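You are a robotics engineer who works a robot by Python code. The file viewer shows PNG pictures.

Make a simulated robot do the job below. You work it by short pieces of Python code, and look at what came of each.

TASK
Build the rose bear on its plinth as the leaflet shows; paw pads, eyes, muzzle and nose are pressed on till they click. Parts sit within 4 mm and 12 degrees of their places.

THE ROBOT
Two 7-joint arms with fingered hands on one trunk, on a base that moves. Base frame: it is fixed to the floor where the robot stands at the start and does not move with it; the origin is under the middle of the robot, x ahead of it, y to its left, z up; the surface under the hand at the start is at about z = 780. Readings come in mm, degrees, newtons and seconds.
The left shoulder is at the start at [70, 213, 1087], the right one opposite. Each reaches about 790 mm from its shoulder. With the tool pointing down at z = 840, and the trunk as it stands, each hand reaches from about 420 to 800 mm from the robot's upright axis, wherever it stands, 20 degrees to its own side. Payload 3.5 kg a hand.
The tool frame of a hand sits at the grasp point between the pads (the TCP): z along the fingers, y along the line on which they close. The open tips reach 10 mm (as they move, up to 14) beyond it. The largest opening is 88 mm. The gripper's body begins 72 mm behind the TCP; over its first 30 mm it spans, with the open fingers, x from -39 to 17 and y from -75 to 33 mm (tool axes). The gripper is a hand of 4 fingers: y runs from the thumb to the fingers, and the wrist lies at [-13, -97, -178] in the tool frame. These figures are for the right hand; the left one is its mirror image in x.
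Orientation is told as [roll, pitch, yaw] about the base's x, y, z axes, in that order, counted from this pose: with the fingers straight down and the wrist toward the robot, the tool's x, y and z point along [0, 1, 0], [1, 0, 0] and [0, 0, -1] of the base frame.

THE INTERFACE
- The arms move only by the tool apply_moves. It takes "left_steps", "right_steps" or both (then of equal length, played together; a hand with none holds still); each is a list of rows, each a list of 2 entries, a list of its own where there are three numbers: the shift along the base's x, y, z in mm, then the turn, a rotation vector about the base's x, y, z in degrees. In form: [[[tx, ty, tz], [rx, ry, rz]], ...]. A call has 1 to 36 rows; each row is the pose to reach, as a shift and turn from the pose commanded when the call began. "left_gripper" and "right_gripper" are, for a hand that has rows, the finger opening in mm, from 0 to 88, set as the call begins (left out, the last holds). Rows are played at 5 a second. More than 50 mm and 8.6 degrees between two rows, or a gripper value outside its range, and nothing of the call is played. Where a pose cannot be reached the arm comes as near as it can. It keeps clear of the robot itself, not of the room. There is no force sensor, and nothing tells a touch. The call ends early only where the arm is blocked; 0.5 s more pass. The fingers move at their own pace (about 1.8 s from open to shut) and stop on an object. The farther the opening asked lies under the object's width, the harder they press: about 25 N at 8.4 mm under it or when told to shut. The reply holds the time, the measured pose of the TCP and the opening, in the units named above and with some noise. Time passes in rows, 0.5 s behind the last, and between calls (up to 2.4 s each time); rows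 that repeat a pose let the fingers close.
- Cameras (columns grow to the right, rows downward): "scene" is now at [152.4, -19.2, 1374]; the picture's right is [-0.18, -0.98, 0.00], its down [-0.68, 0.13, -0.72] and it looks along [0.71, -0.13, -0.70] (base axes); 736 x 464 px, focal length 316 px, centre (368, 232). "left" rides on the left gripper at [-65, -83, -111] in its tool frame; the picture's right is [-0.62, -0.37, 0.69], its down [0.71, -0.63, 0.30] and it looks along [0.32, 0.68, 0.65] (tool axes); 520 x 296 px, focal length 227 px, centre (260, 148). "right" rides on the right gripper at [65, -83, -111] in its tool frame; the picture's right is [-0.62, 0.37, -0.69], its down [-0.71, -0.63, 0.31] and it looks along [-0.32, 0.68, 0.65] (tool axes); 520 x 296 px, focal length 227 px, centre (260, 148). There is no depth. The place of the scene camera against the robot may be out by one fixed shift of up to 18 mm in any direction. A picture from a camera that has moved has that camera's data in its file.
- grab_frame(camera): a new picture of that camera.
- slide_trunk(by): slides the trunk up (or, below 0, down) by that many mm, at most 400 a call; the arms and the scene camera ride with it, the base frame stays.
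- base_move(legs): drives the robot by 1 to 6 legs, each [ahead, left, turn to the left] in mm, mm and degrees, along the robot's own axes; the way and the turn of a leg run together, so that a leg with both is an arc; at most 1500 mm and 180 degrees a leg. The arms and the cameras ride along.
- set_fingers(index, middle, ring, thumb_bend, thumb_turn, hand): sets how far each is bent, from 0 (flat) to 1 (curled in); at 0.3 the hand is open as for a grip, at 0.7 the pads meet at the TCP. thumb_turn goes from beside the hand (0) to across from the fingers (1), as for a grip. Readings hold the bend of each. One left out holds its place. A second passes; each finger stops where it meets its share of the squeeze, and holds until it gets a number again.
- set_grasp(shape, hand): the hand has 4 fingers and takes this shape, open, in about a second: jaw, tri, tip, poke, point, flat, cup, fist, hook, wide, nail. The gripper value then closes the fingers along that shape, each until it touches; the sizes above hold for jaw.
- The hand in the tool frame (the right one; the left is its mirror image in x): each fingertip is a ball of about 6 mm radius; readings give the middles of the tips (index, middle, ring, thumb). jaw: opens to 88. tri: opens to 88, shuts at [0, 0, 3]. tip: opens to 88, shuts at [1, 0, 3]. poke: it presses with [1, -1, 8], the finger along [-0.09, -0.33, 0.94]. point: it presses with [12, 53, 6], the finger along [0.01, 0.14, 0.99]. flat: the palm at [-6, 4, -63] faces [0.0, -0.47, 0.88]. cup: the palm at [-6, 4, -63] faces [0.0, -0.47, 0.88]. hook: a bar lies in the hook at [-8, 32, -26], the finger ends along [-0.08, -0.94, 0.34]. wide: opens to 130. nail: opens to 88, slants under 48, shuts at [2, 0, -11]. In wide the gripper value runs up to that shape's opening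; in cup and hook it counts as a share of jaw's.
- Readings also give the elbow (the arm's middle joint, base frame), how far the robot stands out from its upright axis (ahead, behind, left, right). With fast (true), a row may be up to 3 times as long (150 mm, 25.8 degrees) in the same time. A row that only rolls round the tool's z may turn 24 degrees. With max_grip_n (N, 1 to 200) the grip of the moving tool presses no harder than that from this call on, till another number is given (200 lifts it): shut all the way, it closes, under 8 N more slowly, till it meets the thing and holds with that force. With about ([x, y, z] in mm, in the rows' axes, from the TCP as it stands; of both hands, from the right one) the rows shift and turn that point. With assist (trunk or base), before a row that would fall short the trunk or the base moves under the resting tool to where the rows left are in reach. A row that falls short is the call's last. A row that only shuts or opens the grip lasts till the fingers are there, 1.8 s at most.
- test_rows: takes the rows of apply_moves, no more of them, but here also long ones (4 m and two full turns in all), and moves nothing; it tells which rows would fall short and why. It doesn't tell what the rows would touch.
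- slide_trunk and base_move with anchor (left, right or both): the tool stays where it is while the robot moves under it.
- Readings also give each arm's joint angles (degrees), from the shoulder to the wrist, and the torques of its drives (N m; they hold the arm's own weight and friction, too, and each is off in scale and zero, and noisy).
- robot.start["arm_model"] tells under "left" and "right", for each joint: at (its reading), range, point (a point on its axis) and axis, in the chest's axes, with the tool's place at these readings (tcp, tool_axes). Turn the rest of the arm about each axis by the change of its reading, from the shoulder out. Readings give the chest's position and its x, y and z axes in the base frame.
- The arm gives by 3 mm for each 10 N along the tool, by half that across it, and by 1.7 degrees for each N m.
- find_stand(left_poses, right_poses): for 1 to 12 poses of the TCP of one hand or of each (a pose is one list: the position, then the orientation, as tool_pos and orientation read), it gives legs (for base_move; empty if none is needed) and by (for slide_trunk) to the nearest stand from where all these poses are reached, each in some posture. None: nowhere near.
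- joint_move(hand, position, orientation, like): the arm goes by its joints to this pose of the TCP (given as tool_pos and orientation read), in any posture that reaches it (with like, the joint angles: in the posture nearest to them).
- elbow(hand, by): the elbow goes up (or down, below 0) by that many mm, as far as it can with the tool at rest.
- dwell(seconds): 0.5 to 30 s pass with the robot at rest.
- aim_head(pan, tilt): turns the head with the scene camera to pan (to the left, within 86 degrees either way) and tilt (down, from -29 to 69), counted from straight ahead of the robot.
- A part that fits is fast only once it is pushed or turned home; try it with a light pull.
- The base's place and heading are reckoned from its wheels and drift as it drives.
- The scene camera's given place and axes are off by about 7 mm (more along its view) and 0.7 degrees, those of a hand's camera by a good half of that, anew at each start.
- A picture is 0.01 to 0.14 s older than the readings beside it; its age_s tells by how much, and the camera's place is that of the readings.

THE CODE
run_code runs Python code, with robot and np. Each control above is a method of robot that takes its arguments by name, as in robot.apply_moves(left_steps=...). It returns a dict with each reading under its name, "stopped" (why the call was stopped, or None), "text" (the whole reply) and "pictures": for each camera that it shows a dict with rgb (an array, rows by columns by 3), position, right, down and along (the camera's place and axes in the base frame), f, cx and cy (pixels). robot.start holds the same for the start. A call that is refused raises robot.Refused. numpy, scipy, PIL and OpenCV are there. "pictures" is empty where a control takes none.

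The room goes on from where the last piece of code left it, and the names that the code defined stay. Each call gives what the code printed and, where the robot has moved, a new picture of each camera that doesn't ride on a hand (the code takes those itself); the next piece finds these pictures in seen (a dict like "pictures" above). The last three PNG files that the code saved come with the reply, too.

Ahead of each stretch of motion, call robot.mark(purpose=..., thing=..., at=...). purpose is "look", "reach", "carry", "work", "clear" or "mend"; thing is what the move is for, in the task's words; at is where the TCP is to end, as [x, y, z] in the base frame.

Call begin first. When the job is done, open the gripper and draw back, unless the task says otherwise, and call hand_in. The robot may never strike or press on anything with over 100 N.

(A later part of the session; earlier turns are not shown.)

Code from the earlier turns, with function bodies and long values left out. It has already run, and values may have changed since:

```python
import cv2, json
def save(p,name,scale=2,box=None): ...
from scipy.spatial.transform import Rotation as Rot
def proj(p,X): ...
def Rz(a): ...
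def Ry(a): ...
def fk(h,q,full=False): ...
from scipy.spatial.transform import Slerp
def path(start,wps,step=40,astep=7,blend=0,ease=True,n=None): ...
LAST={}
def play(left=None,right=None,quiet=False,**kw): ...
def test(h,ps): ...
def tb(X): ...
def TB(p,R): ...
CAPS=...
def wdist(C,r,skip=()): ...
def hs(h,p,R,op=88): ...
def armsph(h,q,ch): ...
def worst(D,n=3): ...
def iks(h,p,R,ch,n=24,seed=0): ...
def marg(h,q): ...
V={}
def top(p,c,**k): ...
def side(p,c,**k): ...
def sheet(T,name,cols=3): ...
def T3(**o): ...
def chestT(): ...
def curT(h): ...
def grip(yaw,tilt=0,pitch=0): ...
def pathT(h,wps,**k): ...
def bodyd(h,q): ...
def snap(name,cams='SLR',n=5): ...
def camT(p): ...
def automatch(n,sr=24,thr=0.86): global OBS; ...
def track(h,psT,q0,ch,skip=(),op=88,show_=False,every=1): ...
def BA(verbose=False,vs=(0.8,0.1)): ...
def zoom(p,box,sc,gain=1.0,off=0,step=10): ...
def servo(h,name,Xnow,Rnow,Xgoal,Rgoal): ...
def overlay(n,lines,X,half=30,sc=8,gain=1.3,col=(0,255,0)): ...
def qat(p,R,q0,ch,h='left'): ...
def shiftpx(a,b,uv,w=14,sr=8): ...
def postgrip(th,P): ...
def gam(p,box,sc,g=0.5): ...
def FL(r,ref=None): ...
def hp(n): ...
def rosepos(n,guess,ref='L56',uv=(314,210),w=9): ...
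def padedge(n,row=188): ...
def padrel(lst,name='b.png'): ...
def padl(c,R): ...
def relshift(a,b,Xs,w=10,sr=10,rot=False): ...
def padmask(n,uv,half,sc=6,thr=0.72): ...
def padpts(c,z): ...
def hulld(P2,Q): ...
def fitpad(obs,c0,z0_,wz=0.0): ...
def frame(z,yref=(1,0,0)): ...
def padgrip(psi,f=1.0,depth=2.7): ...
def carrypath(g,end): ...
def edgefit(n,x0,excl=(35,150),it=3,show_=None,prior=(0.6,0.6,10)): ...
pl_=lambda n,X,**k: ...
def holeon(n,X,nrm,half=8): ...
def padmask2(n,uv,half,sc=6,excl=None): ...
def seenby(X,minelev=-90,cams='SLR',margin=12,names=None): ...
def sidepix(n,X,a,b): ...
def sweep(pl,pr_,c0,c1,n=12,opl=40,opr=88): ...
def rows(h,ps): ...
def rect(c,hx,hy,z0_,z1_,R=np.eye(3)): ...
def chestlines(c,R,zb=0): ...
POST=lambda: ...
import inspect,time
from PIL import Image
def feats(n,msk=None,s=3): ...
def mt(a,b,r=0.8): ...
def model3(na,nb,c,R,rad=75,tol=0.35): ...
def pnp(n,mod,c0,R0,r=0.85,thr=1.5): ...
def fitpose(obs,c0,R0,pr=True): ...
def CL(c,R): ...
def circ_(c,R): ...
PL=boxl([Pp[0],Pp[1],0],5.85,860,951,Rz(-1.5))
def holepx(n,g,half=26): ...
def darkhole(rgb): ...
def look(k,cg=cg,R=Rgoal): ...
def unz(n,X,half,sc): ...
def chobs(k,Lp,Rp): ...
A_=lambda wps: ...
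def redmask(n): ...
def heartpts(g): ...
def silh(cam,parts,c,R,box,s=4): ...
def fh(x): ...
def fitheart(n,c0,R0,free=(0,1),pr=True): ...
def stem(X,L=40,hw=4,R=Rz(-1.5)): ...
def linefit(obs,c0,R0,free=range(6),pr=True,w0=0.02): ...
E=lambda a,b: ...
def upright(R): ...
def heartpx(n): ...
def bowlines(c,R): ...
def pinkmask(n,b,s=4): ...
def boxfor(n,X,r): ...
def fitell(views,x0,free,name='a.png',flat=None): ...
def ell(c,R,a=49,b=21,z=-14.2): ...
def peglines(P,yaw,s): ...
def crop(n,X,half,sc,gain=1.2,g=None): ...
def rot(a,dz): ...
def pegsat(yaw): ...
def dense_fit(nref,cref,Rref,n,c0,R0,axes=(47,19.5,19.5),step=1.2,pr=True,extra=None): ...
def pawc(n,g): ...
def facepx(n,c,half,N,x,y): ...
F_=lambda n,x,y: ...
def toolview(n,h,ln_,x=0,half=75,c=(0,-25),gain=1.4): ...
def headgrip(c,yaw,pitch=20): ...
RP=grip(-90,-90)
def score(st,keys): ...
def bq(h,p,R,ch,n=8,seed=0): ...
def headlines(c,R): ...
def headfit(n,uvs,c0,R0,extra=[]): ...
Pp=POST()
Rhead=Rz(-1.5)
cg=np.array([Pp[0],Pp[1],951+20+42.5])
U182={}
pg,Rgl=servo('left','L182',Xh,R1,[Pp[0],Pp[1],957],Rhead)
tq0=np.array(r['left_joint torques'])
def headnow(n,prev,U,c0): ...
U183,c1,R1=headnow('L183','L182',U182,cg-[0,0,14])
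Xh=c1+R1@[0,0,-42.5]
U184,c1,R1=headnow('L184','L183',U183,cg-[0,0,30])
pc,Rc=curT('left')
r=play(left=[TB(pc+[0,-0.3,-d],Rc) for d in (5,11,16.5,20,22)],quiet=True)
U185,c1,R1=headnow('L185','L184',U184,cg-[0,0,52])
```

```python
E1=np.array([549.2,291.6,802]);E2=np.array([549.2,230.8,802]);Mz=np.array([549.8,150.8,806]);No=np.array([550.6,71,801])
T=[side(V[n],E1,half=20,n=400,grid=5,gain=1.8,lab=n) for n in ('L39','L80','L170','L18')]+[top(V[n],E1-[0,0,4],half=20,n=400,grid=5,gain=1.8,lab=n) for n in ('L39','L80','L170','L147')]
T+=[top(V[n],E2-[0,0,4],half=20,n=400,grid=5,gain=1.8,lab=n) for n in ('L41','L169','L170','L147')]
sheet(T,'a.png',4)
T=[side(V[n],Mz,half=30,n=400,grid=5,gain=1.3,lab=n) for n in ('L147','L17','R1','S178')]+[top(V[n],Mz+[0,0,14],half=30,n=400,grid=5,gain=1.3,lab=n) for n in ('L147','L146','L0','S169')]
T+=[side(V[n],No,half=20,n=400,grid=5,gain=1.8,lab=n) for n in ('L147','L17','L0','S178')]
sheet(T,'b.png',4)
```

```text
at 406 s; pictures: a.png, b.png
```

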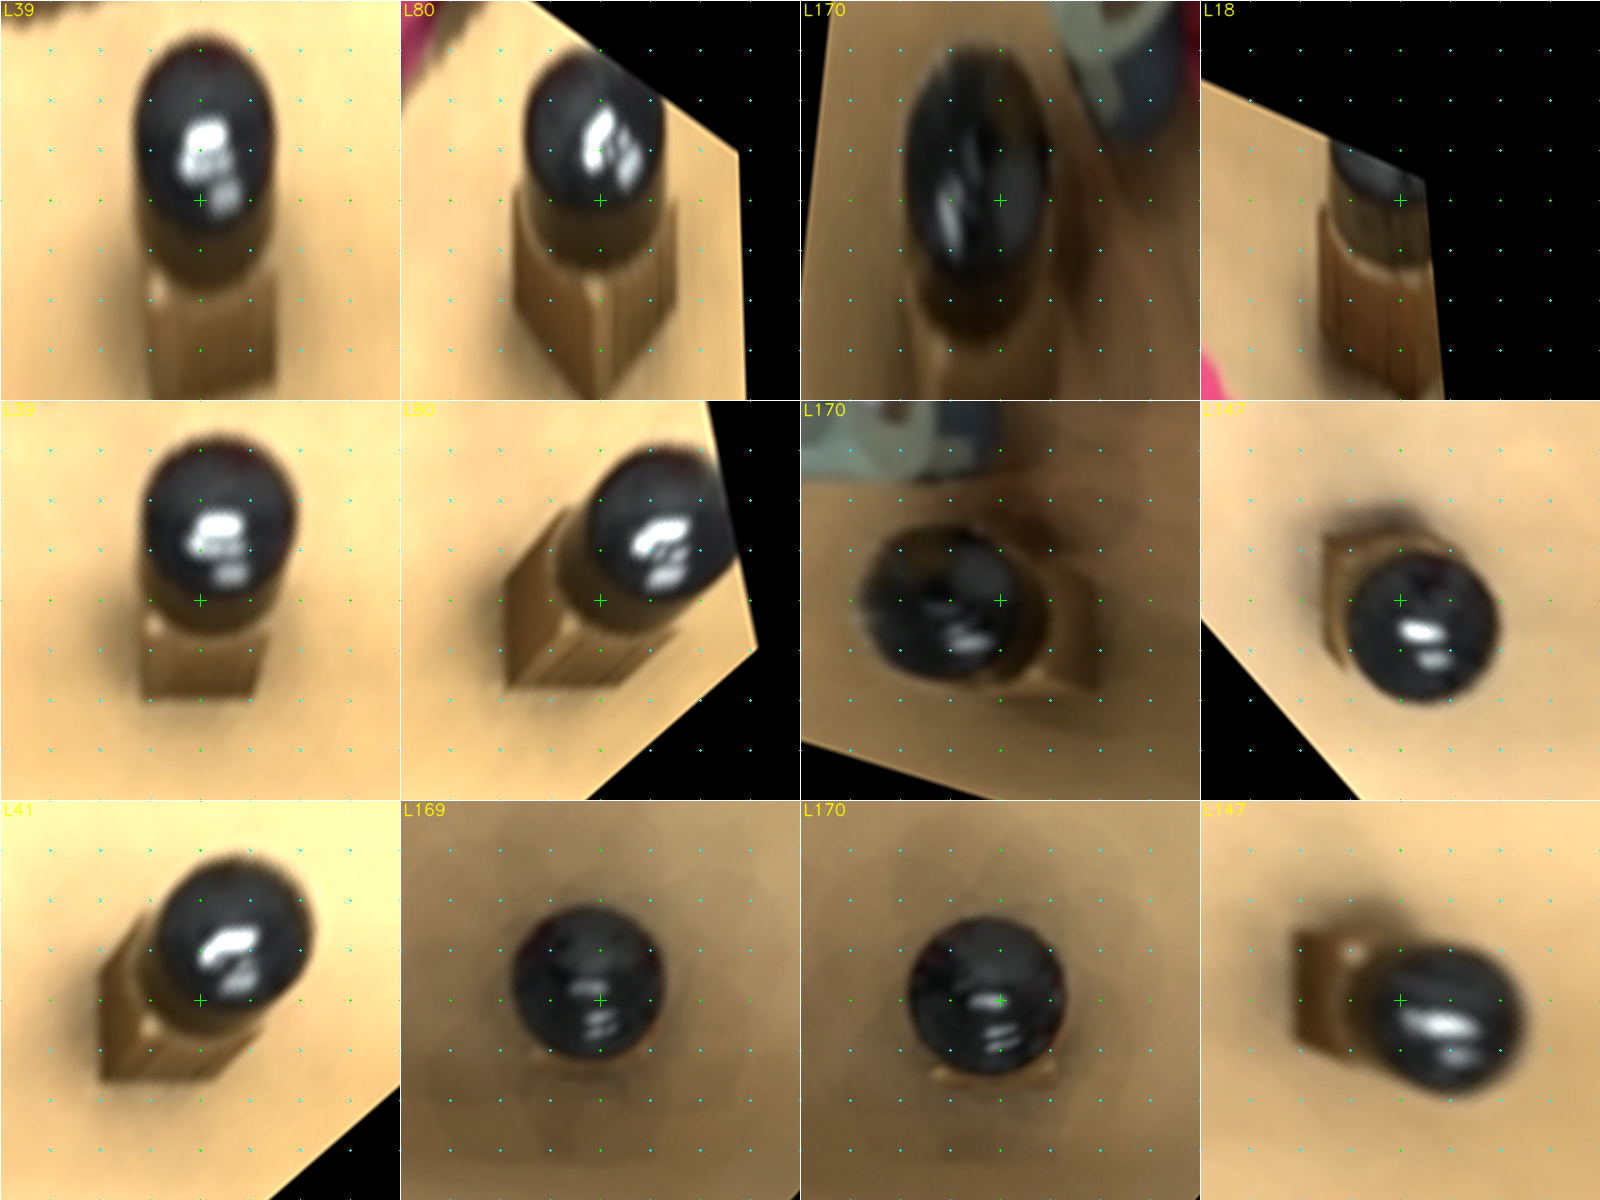

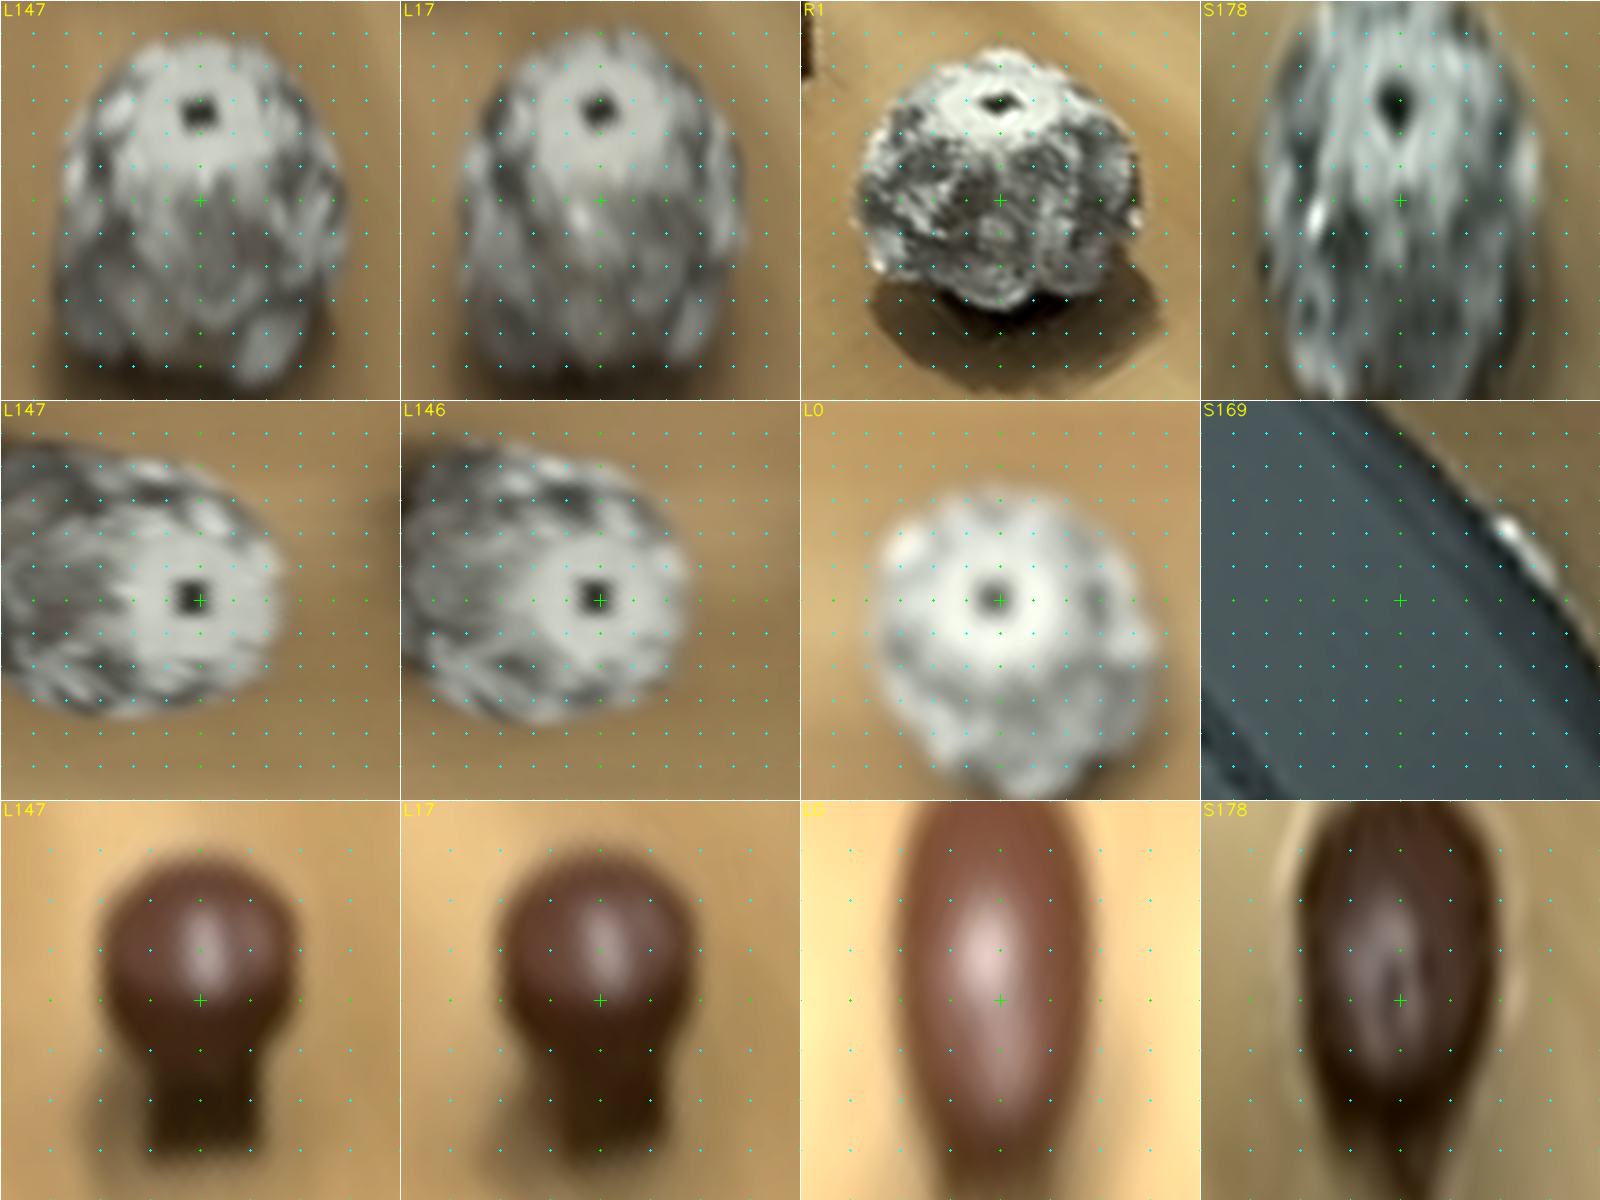

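```python
CAPS['head']=([655,-372,961],[655,-372,962],54)
ch=chestT();print(ch[0])
RPf=Rz(-1.0)@RP
for k,P in (('insL',[600,-351,980]),('insR',[600,-393,980]),('insM',[590,-372,948]),('insN',[560,-372,948]),('pre',[520,-372,948])):
    S=iks('left',np.array(P,float),RPf,ch,n=40);S=[q for q in S if bodyd('left',q)>0];S.sort(key=lambda q:armsph('left',q,ch)[0][3][2])
    print(k)
    for q in S[::max(1,len(S)//6)]: print('  ',q.round(),armsph('left',q,ch)[0][3].round(),round(marg('left',q)),round(bodyd('left',q)))
```

```text
[  61.18 -155.07 1188.7 ]
insL
   [ 19.  22. 125. 112. -47.  31.  99.] [370.  13. 929.] 22 133
   [ 50.  31.  83. 109. -74.  44. 115.] [ 470.   -3. 1016.] 10 156
   [ 94.  11.  51. 108.  81.  98. -62.] [ 499. -132. 1193.] 3 190
   [ 105.  -17.   -8.  108.  -81.   98. -159.] [ 427. -224. 1236.] 3 136
   [ 106.  -17.   -8.  108.  -81.   97. -159.] [ 427. -223. 1237.] 3 136
   [ 108.  -13.   -2.  110.  -68.   95. -151.] [ 438. -210. 1249.] 10 144
insR
   [ 21.  14. 127. 104. -45.  29.  96.] [359. -31. 923.] 20 110
   [ 48.  24.  89. 101. -68.  44. 115.] [ 457.  -36. 1002.] 16 164
   [ 98.  -2.  44.  99.  80.  88. -53.] [ 465. -186. 1211.] 4 166
   [100.  -0.  44. 101.  70.  88. -63.] [ 470. -178. 1218.] 14 170
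   [ 102.   -2.   15.  102.  -65.   88. -169.] [ 472. -175. 1221.] 3 172
   [ 102.   -2.   15.  102.  -64.   88. -168.] [ 472. -174. 1223.] 4 172
   [ 107.    3.   29.  107.    2.   88. -117.] [ 477. -159. 1250.] 26 176
insM
   [ 17.  17. 125. 105. -47.  25.  98.] [348.  -6. 917.] 22 112
   [ 44.  26.  87. 101. -71.  39. 115.] [446. -19. 986.] 13 145
   [ 90.   4.  49.  99.  81.  98. -59.] [ 483. -161. 1168.] 3 181
   [ 92.   4.  46. 101.  72.  96. -64.] [ 483. -162. 1180.] 12 181
   [  98.  -15.   -2.   99.  -81.   98. -166.] [ 437. -219. 1200.] 3 144
   [ 101.  -11.    3.  103.  -63.   95. -155.] [ 447. -207. 1214.] 12 152
   [ 104.   -2.   20.  107.  -10.   93. -119.] [ 468. -177. 1234.] 21 168
insN
   [ 14.  14. 124. 108. -51.  23.  92.] [327.  -8. 909.] 23 87
   [ 40.  23.  88. 104. -77.  37. 106.] [429. -26. 971.] 7 112
   [ 82.  10.  61. 104.  80. 105. -73.] [ 491. -136. 1136.] 4 161
   [ 87.   9.  55. 106.  68. 102. -78.] [ 492. -141. 1156.] 13 161
   [ 101.  -20.   -1.  105.  -72.  103. -157.] [ 416. -237. 1211.] 3 128
   [ 101.  -18.    0.  106.  -68.  102. -154.] [ 420. -233. 1214.] 5 132
   [ 102.   -0.   29.  111.    4.   97. -114.] [ 474. -172. 1223.] 18 161
pre
   [  8.  11. 122. 112. -54.  20.  84.] [295. -12. 900.] 25 48
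   [ 25.  17. 100. 109. -73.  29.  92.] [371. -22. 929.] 11 64
   [ 76.  12.  68. 109.  72. 111. -89.] [ 490. -123. 1108.] 4 124
   [ 81.  11.  61. 111.  60. 109. -93.] [ 493. -131. 1131.] 6 124
   [ 103.  -20.    8.  112.  -55.  108. -147.] [ 411. -240. 1222.] 3 124
   [ 103.  -20.    8.  112.  -55.  108. -146.] [ 411. -239. 1222.] 3 124
   [ 103.  -11.   18.  113.  -32.  105. -136.] [ 440. -213. 1225.] 10 124
at 406 s; pictures: none, as the robot has not moved
```

```python
t0=time.time()
def sols(P,R,ch,n=30,mm=12):
    S=iks('left',np.array(P,float),R,ch,n=n);o=[]
    for q in S:
        C,r_=armsph('left',q,ch);D=wdist(C,r_)
        if marg('left',q)>mm and bodyd('left',q)>25 and min(D['table'],D['shelf'])>25: o.append(q)
    return o
for psi in (-90,-70,-50,-30,-10):
    Ri=Rz(-1)@Ry(-90)@grip(psi)
    SI=sols([595,-393,975],Ri,ch,40)
    for dp in (0,90):
        SP=sols([549,231,806],grip(psi+dp),ch,30)
        if SI and SP:
            d,a,b=min(((np.linalg.norm((a-b)*[1.5,1.5,1,1,.7,.7,.5]),a,b) for a in SP for b in SI),key=lambda t:t[0]);print(psi,dp,round(d),a.round(),b.round(),armsph('left',b,ch)[0][3].round())
    print('   ins:',[ (int(armsph('left',q,ch)[0][3][2]),int(q[4]),int(q[5])) for q in sorted(SI,key=lambda q:q[0])][::3])
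print(time.time()-t0)
```

```text
-90 0 171 [106.  77. -29.  56. -64. -50. -94.] [ 106.   -0.   21.  106.  -29.   89. -139.] [ 473. -169. 1242.]
-90 90 134 [113.  56. -56. 104. -59.  28. -41.] [ 106.   -0.   21.  106.  -29.   89. -139.] [ 473. -169. 1242.]
   ins: [(920, -45, 28), (978, -64, 39), (1210, 68, 89), (1245, 0, 88)]
-70 0 175 [111.  74. -44.  66. -70. -29. -82.] [102.  -4.  24. 102.   2. 101. -94.] [ 462. -188. 1226.]
-70 90 125 [ 94.  37. -56. 110. -56.  46.  -3.] [102.  -4.  24. 102.   2. 101. -94.] [ 462. -188. 1226.]
   ins: [(909, -44, 9), (965, -71, 24), (1222, 10, 101)]
-50 0 195 [  25.  106.   79.   87.  -23.  -30. -101.] [ 19.   8. 125.  89. -56.  -5. 133.] [332. -52. 914.]
-50 90 182 [  8. 108. 109. 115.  18.  40. -14.] [ 19.   8. 125.  89. -56.  -5. 133.] [332. -52. 914.]
   ins: [(911, -53, -5)]
-30 0 208 [ -7. 107.  96.  94. -39.  -8. -79.] [ 22.   0. 123.  74. -68. -16. 156.] [323. -91. 920.]
-30 90 195 [ 26. 100. 109. 111.  54.  42.  16.] [ 22.   0. 123.  74. -68. -16. 156.] [323. -91. 920.]
   ins: [(920, -68, -16)]
   ins: []
19.359612703323364
at 406 s; pictures: none, as the robot has not moved
```

```python
pc,Rc=curT('left');q0=np.array(LAST['left_joint angles'])
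Re=grip(0);Ge=np.array([549.2,230.8,810.])
wps=[(pc+[0,0,48],Rc),(pc+[-15,70,62],Rc),([610,-60,990],grip(-5,0,10)),(Ge+[0,-10,75],Re),(Ge+[0,0,40],Re)]
pT=path((pc+[0,0,2],Rc),A_(wps),step=42,astep=7,blend=0.7)
q,m=track('left',pT,q0,ch,op=90,show_=True,every=2);print(m)
Pi=np.array([565,-393,980.])
wps=[(Ge+[0,0,40],Re),([575,120,900],grip(-15,-10,5)),([590,-150,985],Slerp([0,1],Rot.from_matrix([Re,RPf]))(0.62).as_matrix()),(Pi+[-15,40,0],RPf),(Pi,RPf)]
pT2=path((Ge,Re),A_(wps),step=42,astep=7,blend=0.9)
q2,m=track('left',pT2,q,ch,op=14,show_=True,every=2);print(m,len(pT2))
allp=[TB(*x) for x in pT[1::2]+[pT[-1]]+pT2[::1]]
print(len(allp),test('left',allp[:36])[:300])
```

```text
0 [ 653. -370. 1005.] [123.  -5.  38.  89.  63.  17.  30.] 0.1 [('head', -6), ('post', 45)] [('head', 134)] 145
2 [ 642. -318. 1040.] [134.   1.  35. 105.  61.  16.  33.] 0.0 [('head', 40), ('post', 93)] [('head', 177)] 128
4 [ 631. -241. 1031.] [141.   9.  28. 121.  55.  22.  35.] 0.0 [('head', 88), ('armL', 114)] [('head', 209)] 136
6 [ 622. -163. 1014.] [145.  24.  23. 132.  54.  31.  26.] 0.0 [('head', 149), ('armL', 153)] [('head', 249)] 180
8 [613. -85. 995.] [149.  53.  22. 138.  61.  37.   5.] 0.0 [('tray', 184), ('table', 191)] [('head', 299)] 237
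10 [599. -10. 971.] [141.  94.  46. 139.  81.  40. -23.] 0.1 [('front', 155), ('table', 169)] [('front', 283)] 266
12 [583.  64. 944.] [120. 116.  67. 136.  71.  36. -50.] 0.0 [('front', 118), ('crown', 119)] [('muz', 254)] 244
14 [567. 138. 916.] [100. 127.  75. 129.  51.  27. -69.] 0.0 [('crown', 79), ('muz', 84)] [('muz', 228)] 228
16 [553. 207. 884.] [ 80. 129.  74. 119.  30.  16. -78.] 0.0 [('front', 74), ('muz', 79)] [('muz', 213)] 224
18 [549. 231. 850.] [ 62. 123.  70. 113.   9.  12. -76.] 0.0 [('front', 48), ('table', 53)] [('front', 187)] 234
[ -0.   3.  -6. 134. 125.]
0 [551. 225. 828.] [ 54. 118.  69. 112.  -1.  14. -75.] 0.0 [('front', 8), ('table', 31)] [('front', 166)] 242
2 [562. 175. 874.] [ 49. 121.  82. 123.   5.  22. -78.] 0.0 [('muz', 44), ('front', 52)] [('muz', 193)] 237
4 [574. 107. 903.] [ 52. 118.  89. 134.  11.  35. -84.] 0.0 [('muz', 75), ('front', 80)] [('muz', 211)] 242
6 [579.  44. 924.] [ 57. 110.  87. 142.   6.  53. -98.] 0.0 [('front', 101), ('muz', 125)] [('front', 231)] 246
8 [583. -19. 944.] [  50.   89.   77.  143.  -60.   66. -162.] 13.5 [('front', 137), ('table', 145)] [('table', 216)] 207
10 [586. -81. 963.] [ 114.   64.    6.  143.  -83.   70. -171.] 23.5 [('tray', 157), ('table', 164)] [('table', 225)] 207
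12 [ 588. -143.  980.] [111. -22. -35. 143. -83.  98. -92.] 0.0 [('armL', 132), ('head', 136)] [('table', 228)] 124
14 [ 579. -203.  984.] [ 117.  -10.  -10.  137.  -60.  105. -107.] 0.0 [('head', 95), ('armL', 98)] [('table', 215)] 145
16 [ 568. -262.  982.] [ 115.   -2.    7.  131.  -39.  106. -116.] 0.0 [('head', 65), ('armL', 72)] [('table', 199)] 138
18 [ 557. -322.  981.] [ 110.    2.   22.  124.  -16.  103. -120.] 0.0 [('head', 42), ('collar', 55)] [('table', 186)] 142
20 [ 562. -381.  980.] [ 105.    4.   35.  114.    6.   95. -118.] 0.0 [('head', 32), ('collar', 46)] [('padL', 164)] 166
21 [ 565. -393.  980.] [ 104.    4.   36.  111.    6.   93. -119.] 0.0 [('head', 29), ('collar', 46)] [('padL', 159)] 173
[-24.   1.   8. 159. 124.] 22
32 left hand would fall short: row 18, 19, 20, 21, 22, 23, 24, 25, 26, 27, 28, 29, 30, 31, 32 (row 18: joint 4 at its end (1 is at the shoulder); short by 7.0 mm and 1.0 degrees; another posture of the arm reaches the last pose; with assist the robot looks for a place from which the rows are in reach)
at 406 s; pictures: scene
```

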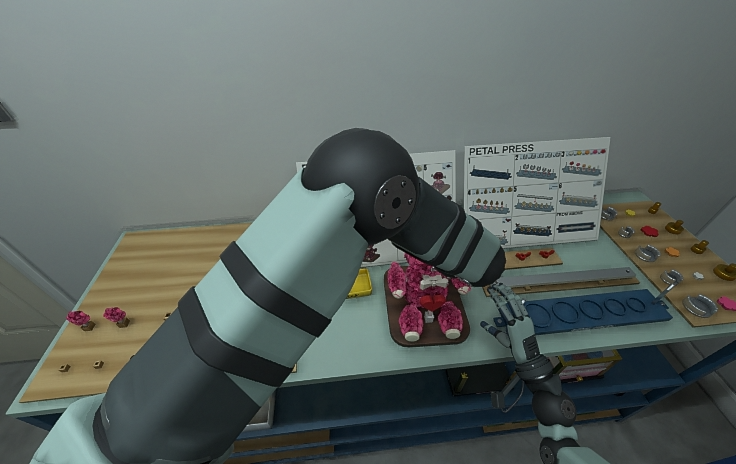

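```python
CAPS['front']=([549,60,803],[549,300,803],11)
def jarc(qs,ch,n=40,h='left'):
    from scipy.interpolate import PchipInterpolator
    qs=np.array(qs,float);s=np.r_[0,np.cumsum(np.linalg.norm(np.diff(qs,axis=0),axis=1))];Q=PchipInterpolator(s,qs)(np.linspace(0,s[-1],n));out=[]
    for q in Q: p,R=fk(h,q);out.append((ch[0]+ch[1]@p,ch[1]@R))
    return out
def swing(Pa,Ra,Pb,Rb,qa,qb,ch):
    a=qat(Pa,Ra,qa,ch);b=qat(Pb,Rb,qb,ch);return jarc([a,b],ch,9)[1:-1],a,b
QP=[125,58,-58,108,-60,28,-48];QI=[106,0,20,116,-25,98,-130]
mid,a,b=swing(Ge+[0,0,55],Re,[545,-340,980],RPf,QP,QI,ch);print(a.round(),b.round())
for p,R in mid: print(p.round(),R[:,2].round(2),R[:,1].round(2),worst(wdist(*hs('left',p,R,14)),2))
wps=[(Ge+[0,0,45],Re)]+mid+[([548,-360,980],RPf),(Pi,RPf)]
pT2=path((Ge,Re),A_(wps),step=44,astep=7.5,blend=0.6);print(len(pT2))
wps=[(pc+[0,0,48],Rc),(pc+[-5,70,62],Rc),([670,-60,990],grip(-8,0,8)),(Ge+[10,-15,80],Re),(Ge+[0,0,40],Re)]
pT=path((pc+[0,0,2],Rc),A_(wps),step=42,astep=7,blend=0.7)
allp=[TB(*x) for x in pT[1::2]+[pT[-1]]+[(Ge,Re)]+pT2]
print(len(allp),test('left',allp[:36])[:300])
```

```text
[126.  50. -70. 111. -62.  23. -42.] [ 111.   -7.   16.  122.  -24.  103. -126.]
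[614. 183. 874.] [ 0.16  0.16 -0.97] [ 0.97 -0.23  0.12] [('crown', 48), ('muz', 63)]
[665. 120. 886.] [ 0.34  0.27 -0.9 ] [ 0.87 -0.45  0.2 ] [('crown', 42), ('table', 88)]
[697.  45. 899.] [ 0.52  0.33 -0.79] [ 0.74 -0.64  0.22] [('crown', 100), ('table', 101)]
[709. -39. 913.] [ 0.69  0.33 -0.65] [ 0.57 -0.79  0.21] [('tray', 107), ('table', 114)]
[ 699. -125.  927.] [ 0.83  0.28 -0.49] [ 0.4  -0.9   0.17] [('armL', 100), ('tray', 104)]
[ 666. -207.  942.] [ 0.93  0.19 -0.32] [ 0.24 -0.96  0.11] [('armL', 45), ('head', 46)]
[ 614. -281.  960.] [ 0.98  0.09 -0.16] [ 0.1  -0.99  0.05] [('head', 18), ('bowtie', 36)]
22
33 every row is in reach
left fingertips at the last pose, as now bent (base frame): [[512.0, -496.0, 975.0], [510.0, -496.0, 989.0], [507.0, -496.0, 1003.0], [520.0, -412.0, 980.0]]
at 406 s; pictures: scene
```

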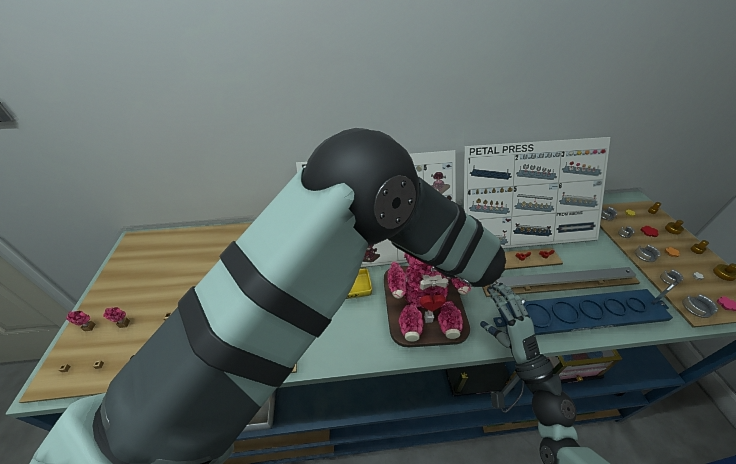

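```python
pc,Rc=curT('left')
pre=[TB(pc,Rc),TB(pc+[-1,0,3],Rc)]
ps=[TB(pc+d,Rc) for d in ([-2,0,18],[-3,3,42],[-4,22,60],[-5,55,64])]
robot.mark(purpose='clear',thing='head',at=tb(pc+[-5,55,64]).round().tolist())
r=play(left=pre+ps,left_gripper=98)
robot.mark(purpose='reach',thing='eye',at=tb(Ge).round().tolist())
r=robot.set_grasp(shape='tri',hand='left');LAST.update(r)
snap('186','SLR',8)
for n in ('S186','L186','R186'): automatch(n)
BA()
r=robot.set_grasp(shape='hook',hand='right');LAST.update(r);print(r['right_fingertips'],r['right_bend'],r['right_opening'])
snap('187','SLR',3)
save(V['L187'],'a.png',3);save(V['R187'],'b.png',3);Image.fromarray(gam(V['R186'],(130,70,220,150),10,0.7)).save('c.png')
```

```text
left pos [ 603.4 -393.5 1048.1] rpy [-1.9, -19.7, -8.6] err [-0.41 -1.4   0.31] [-0.09 -0.11  0.38] open 96.4 
  q [138.6, -4.7, 28.1, 105.0, 52.7, 12.2, 36.4] elb [368.6, -193.8, 1391.3] tq [11.98, 2.39, 0.72, -3.94, 0.8, 0.42, 0.06]
  t 408.4 chest [39.9, -160.6, 1188.7] base [39.6, -160.2, -37.8]
S186 53 50 shift px [ 0.29 -0.4 ]
L186 135 127 shift px [-0.5   0.84]
R186 35 27 shift px [ 0.15 -0.34]
[[6.7, 29.1, -13.9], [-9.1, 33.6, -8.3], [-23.9, 29.9, -12.4], [39.8, 41.8, -36.0]] [0.59, 0.5, 0.54, 0.73, 0.16] 40.1
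at 411 s; pictures: scene, a.png, b.png, c.png
```

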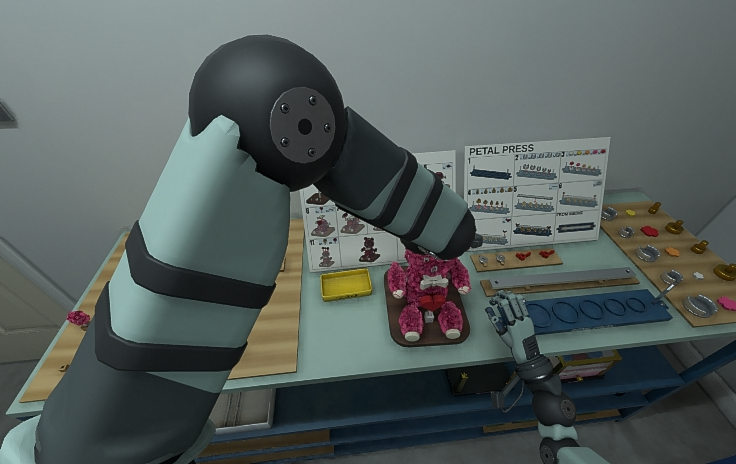

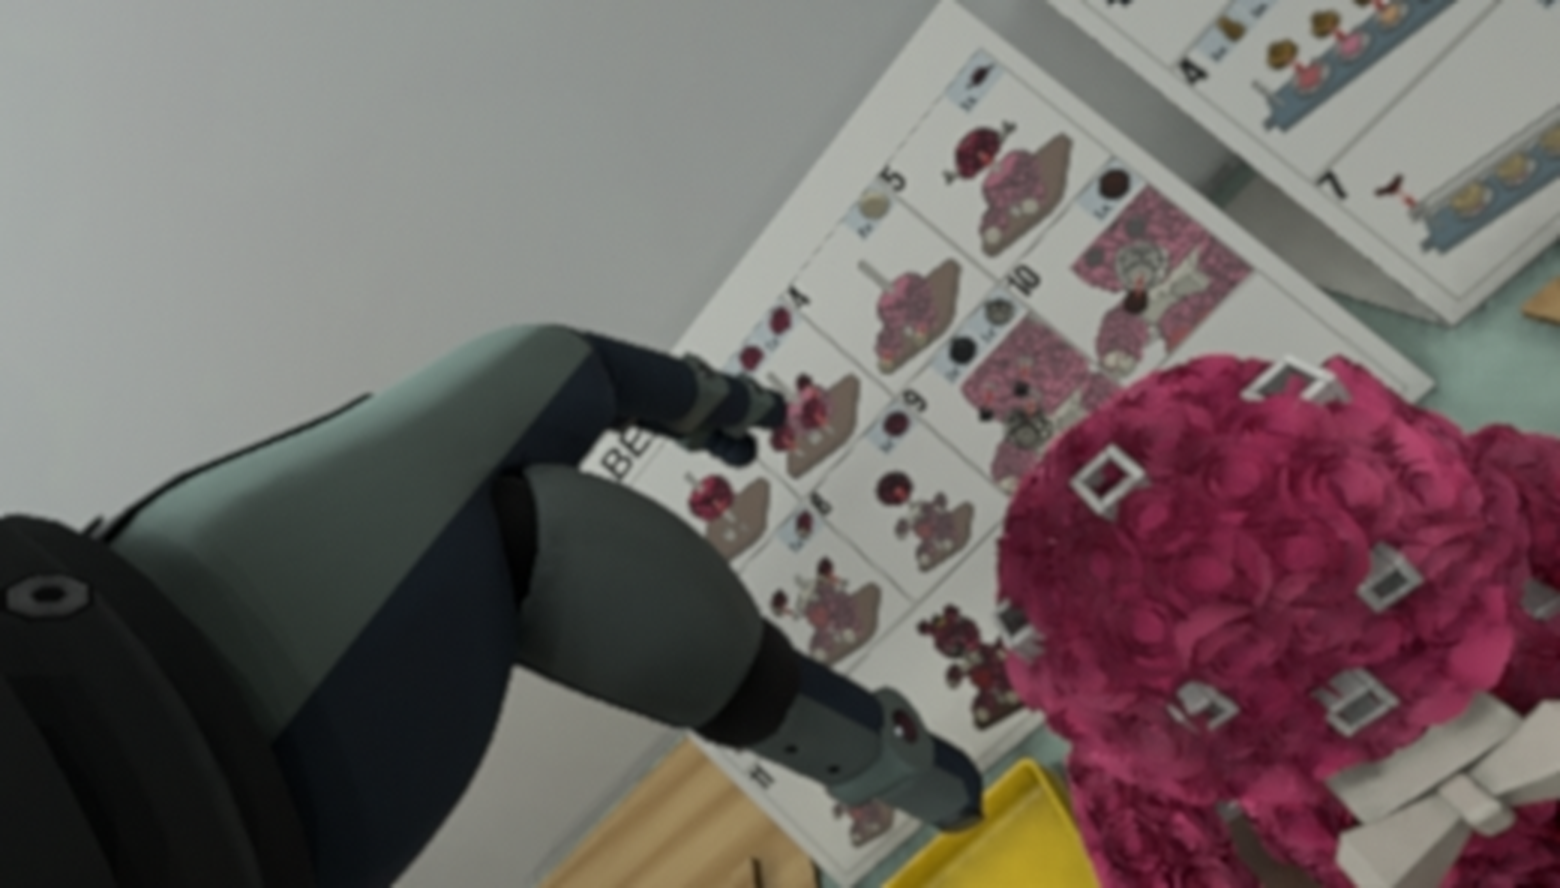

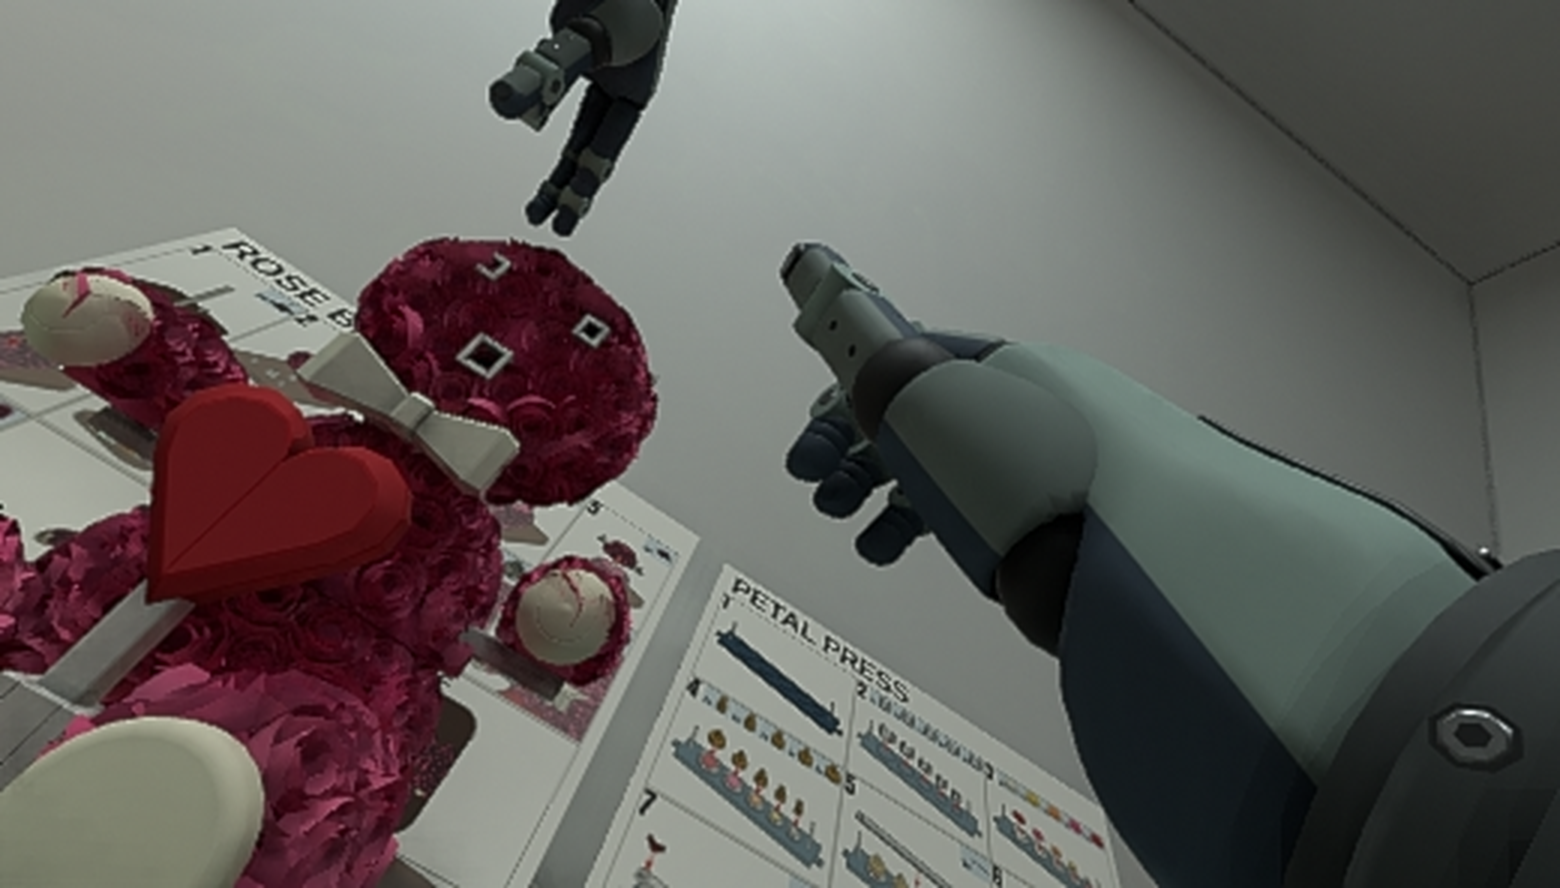

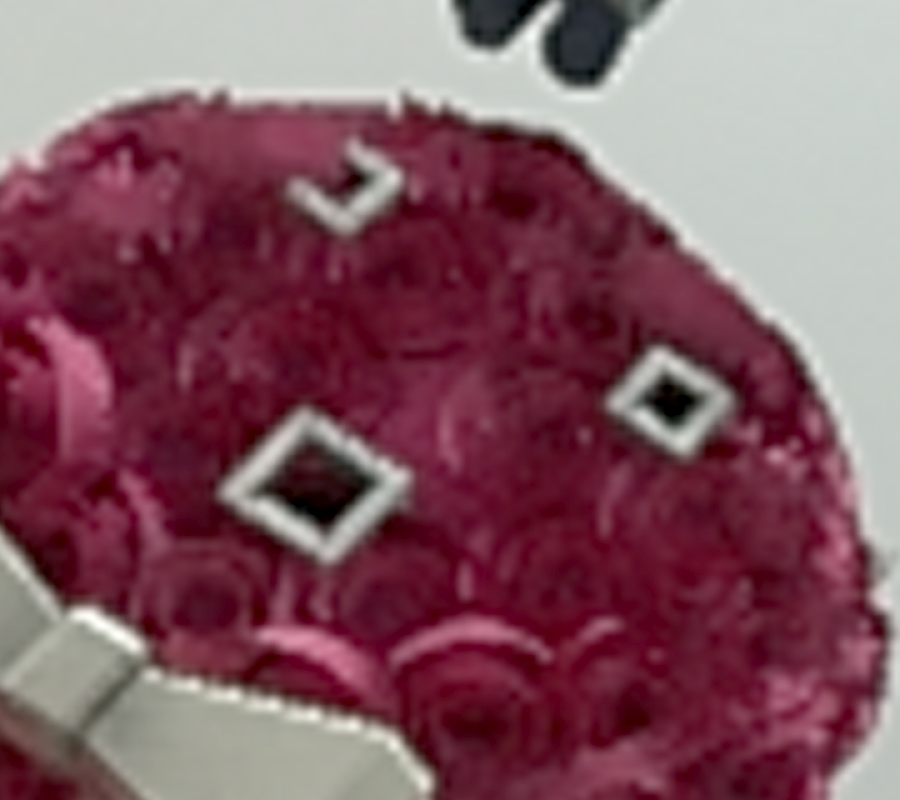

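```python
def sockfit(n,X,nrm,e1,ho,hi,half=None,pr=False,free=2):
    """template fit of a square white frame (outer half ho, hole half hi) in the plane through X; returns the centre pixel"""
    cam=camT(V[n]);e2=np.cross(nrm,e1);u,v=proj(cam,X);half=half or int(ho*1.6*cam['f']/((X-cam['position'])@cam['along'])*1.3)+4;b=np.array([int(u)-half,int(v)-half,int(u)+half,int(v)+half]);s=6
    g=zoom(V[n],b,s)[...,1].astype(np.float32)
    def rend(d):
        im=np.zeros(g.shape,np.uint8)
        for h_,val in ((ho,255),(hi,0)):
            Q=np.array([X+h_*(a*e1+c*e2) for a,c in ((1,1),(1,-1),(-1,-1),(-1,1))]);cv2.fillConvexPoly(im,(((proj(cam,Q)+d-b[:2])*s-0.5)*16).astype(np.int32),val,cv2.LINE_AA,4)
        return cv2.GaussianBlur(im.astype(np.float32),(0,0),s*0.6)
    T=rend(np.zeros(2));k=4*s;R_=cv2.matchTemplate(g,T[k:-k,k:-k],cv2.TM_CCOEFF_NORMED);_,sc,_,ml=cv2.minMaxLoc(R_);d=(np.array(ml)-k)/s
    return np.array([u,v])+d,sc
cHd=np.array([651.1,-371.7,961.3]);RHd=Rz(-1.2)
HS_={'top':((0,0,48.5),6.5,3.6),'earR':((0,-41,34.8),6.5,3.6),'earL':((0,41,34.8),6.5,3.6),'eyeR':((-37,-21,17.5),4.8,2.5),'eyeL':((-37,21,17.5),4.8,2.5),'muz':((-37.5,0,-13.5),6.5,4.2)}
SK={}
for k in ('eyeR','eyeL','muz'):
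    P,ho,hi=HS_[k];X=cHd+RHd@np.array(P);o={}
    for n in ('L186','R186'):
        uv,sc=sockfit(n,X,RHd[:,0],RHd[:,1],ho,hi);o[n]=uv;print(k,n,(uv-proj(camT(V[n]),X)).round(1),round(sc,2))
    SK[k],e=T3(**o);print('  ',SK[k].round(1),e.round(1).tolist(),(RHd.T@(SK[k]-cHd)).round(1))
def socklines(X,ho,hi,R=RHd): return rect(X,ho,ho,0,0,R@Ry(90))+rect(X,hi,hi,0,0,R@Ry(90))
sheet([overlay(n,socklines(SK[k],*HS_[k][1:]),SK[k],half=hf,sc=400/2/hf,gain=1.8) for n,hf in (('L186',20),('R186',12.5)) for k in SK],'a.png',3)
```

```text
eyeR L186 [2. 1.] 0.81
eyeR R186 [-0.7  1.2] 0.95
Traceback (most recent call last):
  File "code296", line 19, in <module>
    SK[k],e=T3(**o);print('  ',SK[k].round(1),e.round(1).tolist(),(RHd.T@(SK[k]-cHd)).round(1))
                                              ^^^^^^^
AttributeError: 'list' object has no attribute 'round'. Did you mean: 'count'?
at 411 s; pictures: none, as the robot has not moved
```

```python
for k in ('eyeR','eyeL','muz'):
    P,ho,hi=HS_[k];X=cHd+RHd@np.array(P);o={}
    for n in ('L186','R186'):
        uv,sc=sockfit(n,X,RHd[:,0],RHd[:,1],ho,hi);o[n]=uv;print(k,n,(uv-proj(camT(V[n]),X)).round(1),round(sc,2))
    SK[k],e=T3(**o);print('  ',SK[k].round(1),np.round(e,1).tolist(),(RHd.T@(SK[k]-cHd)).round(1))
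def socklines(X,ho,hi,R=RHd): return rect(X,ho,ho,0,0,R@Ry(90))+rect(X,hi,hi,0,0,R@Ry(90))
sheet([overlay(n,socklines(SK[k],*HS_[k][1:]),SK[k],half=hf,sc=400/2/hf,gain=1.8) for n,hf in (('L186',20),('R186',12.5)) for k in SK],'a.png',3)
```

```text
eyeR L186 [2. 1.] 0.81
eyeR R186 [-0.7  1.2] 0.95
   [ 613.6 -392.3  977.1] [[-0.0, 0.0], [0.0, 0.0]] [-37.1 -21.4  15.8]
eyeL L186 [1.2 0.7] 0.58
eyeL R186 [0.2 2. ] 0.35
   [ 615.  -350.6  977.2] [[0.5, -1.0], [-0.6, -0.5]] [-36.5  20.3  15.9]
muz L186 [1. 0.] 0.6
muz R186 [-0.8  1.5] 0.97
   [ 614.1 -371.3  946.1] [[-0.0, 0.1], [0.0, 0.0]] [-37.   -0.3 -15.2]
at 411 s; pictures: a.png
```

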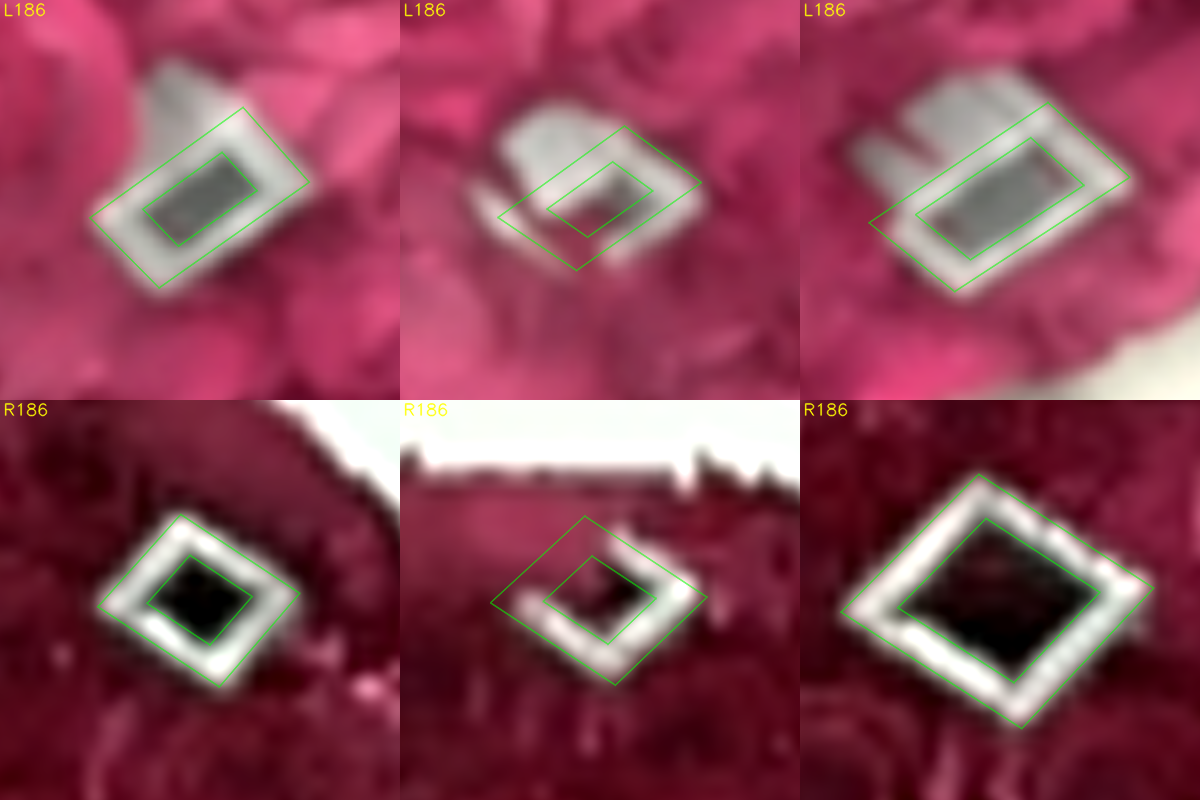

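```python
import inspect
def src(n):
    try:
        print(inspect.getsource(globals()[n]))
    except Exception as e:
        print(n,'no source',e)
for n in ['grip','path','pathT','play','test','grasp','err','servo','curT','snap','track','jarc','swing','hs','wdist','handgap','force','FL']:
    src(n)
```

```text
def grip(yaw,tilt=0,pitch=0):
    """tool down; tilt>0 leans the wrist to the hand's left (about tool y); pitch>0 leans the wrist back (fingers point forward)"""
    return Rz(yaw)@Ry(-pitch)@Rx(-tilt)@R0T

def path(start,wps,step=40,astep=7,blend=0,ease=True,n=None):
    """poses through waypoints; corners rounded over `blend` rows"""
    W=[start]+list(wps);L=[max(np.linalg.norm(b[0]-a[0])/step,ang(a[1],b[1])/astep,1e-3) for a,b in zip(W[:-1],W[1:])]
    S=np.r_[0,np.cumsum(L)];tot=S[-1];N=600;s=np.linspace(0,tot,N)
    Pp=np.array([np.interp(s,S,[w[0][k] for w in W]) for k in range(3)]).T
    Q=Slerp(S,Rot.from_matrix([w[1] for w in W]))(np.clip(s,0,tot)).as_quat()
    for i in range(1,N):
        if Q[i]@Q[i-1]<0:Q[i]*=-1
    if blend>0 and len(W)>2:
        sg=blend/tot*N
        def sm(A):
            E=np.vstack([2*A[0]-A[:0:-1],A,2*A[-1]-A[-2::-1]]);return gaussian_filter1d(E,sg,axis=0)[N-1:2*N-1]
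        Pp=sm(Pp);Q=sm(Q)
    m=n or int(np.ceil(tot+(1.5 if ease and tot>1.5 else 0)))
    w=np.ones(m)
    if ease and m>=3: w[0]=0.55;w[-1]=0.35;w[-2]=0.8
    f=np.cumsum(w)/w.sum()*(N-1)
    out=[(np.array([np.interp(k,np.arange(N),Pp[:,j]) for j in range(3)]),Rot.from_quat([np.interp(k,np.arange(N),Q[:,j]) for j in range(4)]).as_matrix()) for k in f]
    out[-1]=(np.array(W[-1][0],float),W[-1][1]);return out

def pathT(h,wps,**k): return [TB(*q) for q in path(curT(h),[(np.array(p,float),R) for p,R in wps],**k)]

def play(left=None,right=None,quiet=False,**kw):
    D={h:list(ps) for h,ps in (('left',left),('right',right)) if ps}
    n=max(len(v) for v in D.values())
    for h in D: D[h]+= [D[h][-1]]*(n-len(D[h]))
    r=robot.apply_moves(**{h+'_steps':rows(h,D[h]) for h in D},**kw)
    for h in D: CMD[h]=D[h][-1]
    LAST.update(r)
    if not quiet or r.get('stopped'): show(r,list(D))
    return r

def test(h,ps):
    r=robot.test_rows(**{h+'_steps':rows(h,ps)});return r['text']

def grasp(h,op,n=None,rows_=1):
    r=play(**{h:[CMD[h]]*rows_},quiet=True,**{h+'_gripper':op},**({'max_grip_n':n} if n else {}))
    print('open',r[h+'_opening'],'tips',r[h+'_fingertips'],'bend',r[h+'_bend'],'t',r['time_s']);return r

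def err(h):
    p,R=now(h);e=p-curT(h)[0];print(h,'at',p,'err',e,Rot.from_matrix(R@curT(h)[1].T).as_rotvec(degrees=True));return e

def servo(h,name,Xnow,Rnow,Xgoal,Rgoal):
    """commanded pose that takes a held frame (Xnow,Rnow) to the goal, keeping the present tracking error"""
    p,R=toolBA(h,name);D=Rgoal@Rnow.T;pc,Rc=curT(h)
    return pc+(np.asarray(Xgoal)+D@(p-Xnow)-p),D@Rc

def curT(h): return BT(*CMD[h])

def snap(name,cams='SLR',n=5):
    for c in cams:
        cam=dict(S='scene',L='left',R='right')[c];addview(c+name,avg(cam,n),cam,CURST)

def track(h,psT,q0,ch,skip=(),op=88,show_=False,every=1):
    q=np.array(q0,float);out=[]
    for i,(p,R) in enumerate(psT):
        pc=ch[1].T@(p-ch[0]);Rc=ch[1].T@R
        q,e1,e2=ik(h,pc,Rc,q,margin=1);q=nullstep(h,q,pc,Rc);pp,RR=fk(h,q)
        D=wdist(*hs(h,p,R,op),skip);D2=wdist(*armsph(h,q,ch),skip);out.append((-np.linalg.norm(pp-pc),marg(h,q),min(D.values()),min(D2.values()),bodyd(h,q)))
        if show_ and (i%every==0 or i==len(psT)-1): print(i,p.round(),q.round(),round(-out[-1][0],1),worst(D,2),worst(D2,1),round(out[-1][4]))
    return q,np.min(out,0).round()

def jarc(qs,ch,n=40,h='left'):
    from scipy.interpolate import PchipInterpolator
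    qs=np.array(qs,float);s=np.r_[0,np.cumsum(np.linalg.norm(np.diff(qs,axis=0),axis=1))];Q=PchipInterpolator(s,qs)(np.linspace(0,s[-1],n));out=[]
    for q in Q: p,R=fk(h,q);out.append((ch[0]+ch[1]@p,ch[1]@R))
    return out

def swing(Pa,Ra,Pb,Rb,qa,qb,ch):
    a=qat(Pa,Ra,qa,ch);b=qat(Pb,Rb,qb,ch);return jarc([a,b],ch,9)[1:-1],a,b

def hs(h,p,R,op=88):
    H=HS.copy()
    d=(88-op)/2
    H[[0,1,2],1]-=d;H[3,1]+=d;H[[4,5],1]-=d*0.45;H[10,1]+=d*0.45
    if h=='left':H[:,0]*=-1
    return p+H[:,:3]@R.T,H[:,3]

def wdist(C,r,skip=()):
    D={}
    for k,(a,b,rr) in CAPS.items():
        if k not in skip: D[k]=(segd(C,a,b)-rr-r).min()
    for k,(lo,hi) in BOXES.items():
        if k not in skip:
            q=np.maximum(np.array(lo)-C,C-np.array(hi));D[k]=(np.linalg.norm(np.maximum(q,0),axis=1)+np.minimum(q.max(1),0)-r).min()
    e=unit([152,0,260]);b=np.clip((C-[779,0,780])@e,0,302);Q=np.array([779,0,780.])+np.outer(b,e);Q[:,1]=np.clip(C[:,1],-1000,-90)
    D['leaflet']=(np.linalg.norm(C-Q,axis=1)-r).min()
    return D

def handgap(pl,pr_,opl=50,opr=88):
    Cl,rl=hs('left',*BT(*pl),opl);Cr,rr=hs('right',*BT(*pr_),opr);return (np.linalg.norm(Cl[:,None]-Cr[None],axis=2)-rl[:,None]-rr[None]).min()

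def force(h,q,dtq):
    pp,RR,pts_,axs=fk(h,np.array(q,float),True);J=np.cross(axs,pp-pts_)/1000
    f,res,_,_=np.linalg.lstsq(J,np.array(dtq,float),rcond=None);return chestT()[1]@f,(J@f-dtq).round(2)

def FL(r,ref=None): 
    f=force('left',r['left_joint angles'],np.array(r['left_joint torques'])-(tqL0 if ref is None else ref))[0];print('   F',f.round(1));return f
at 411 s; pictures: none, as the robot has not moved
```

```python
snap('188','SLR',3)
print(V.keys().__len__())
for c in 'SLR':
    save(V[c+'188'],c+'188.png',scale=2)
print(curT('left'),curT('right'))
```

```text
368
(array([ 648.38, -318.18, 1047.79]), array([[ 0.05,  0.94,  0.33],
       [ 1.  , -0.04, -0.04],
       [-0.03,  0.34, -0.94]])) (array([ 536.18, -471.94,  901.18]), array([[-0.32,  0.23,  0.92],
       [ 0.94, -0.02,  0.33],
       [ 0.09,  0.97, -0.21]]))
at 411 s; pictures: S188.png, L188.png, R188.png
```

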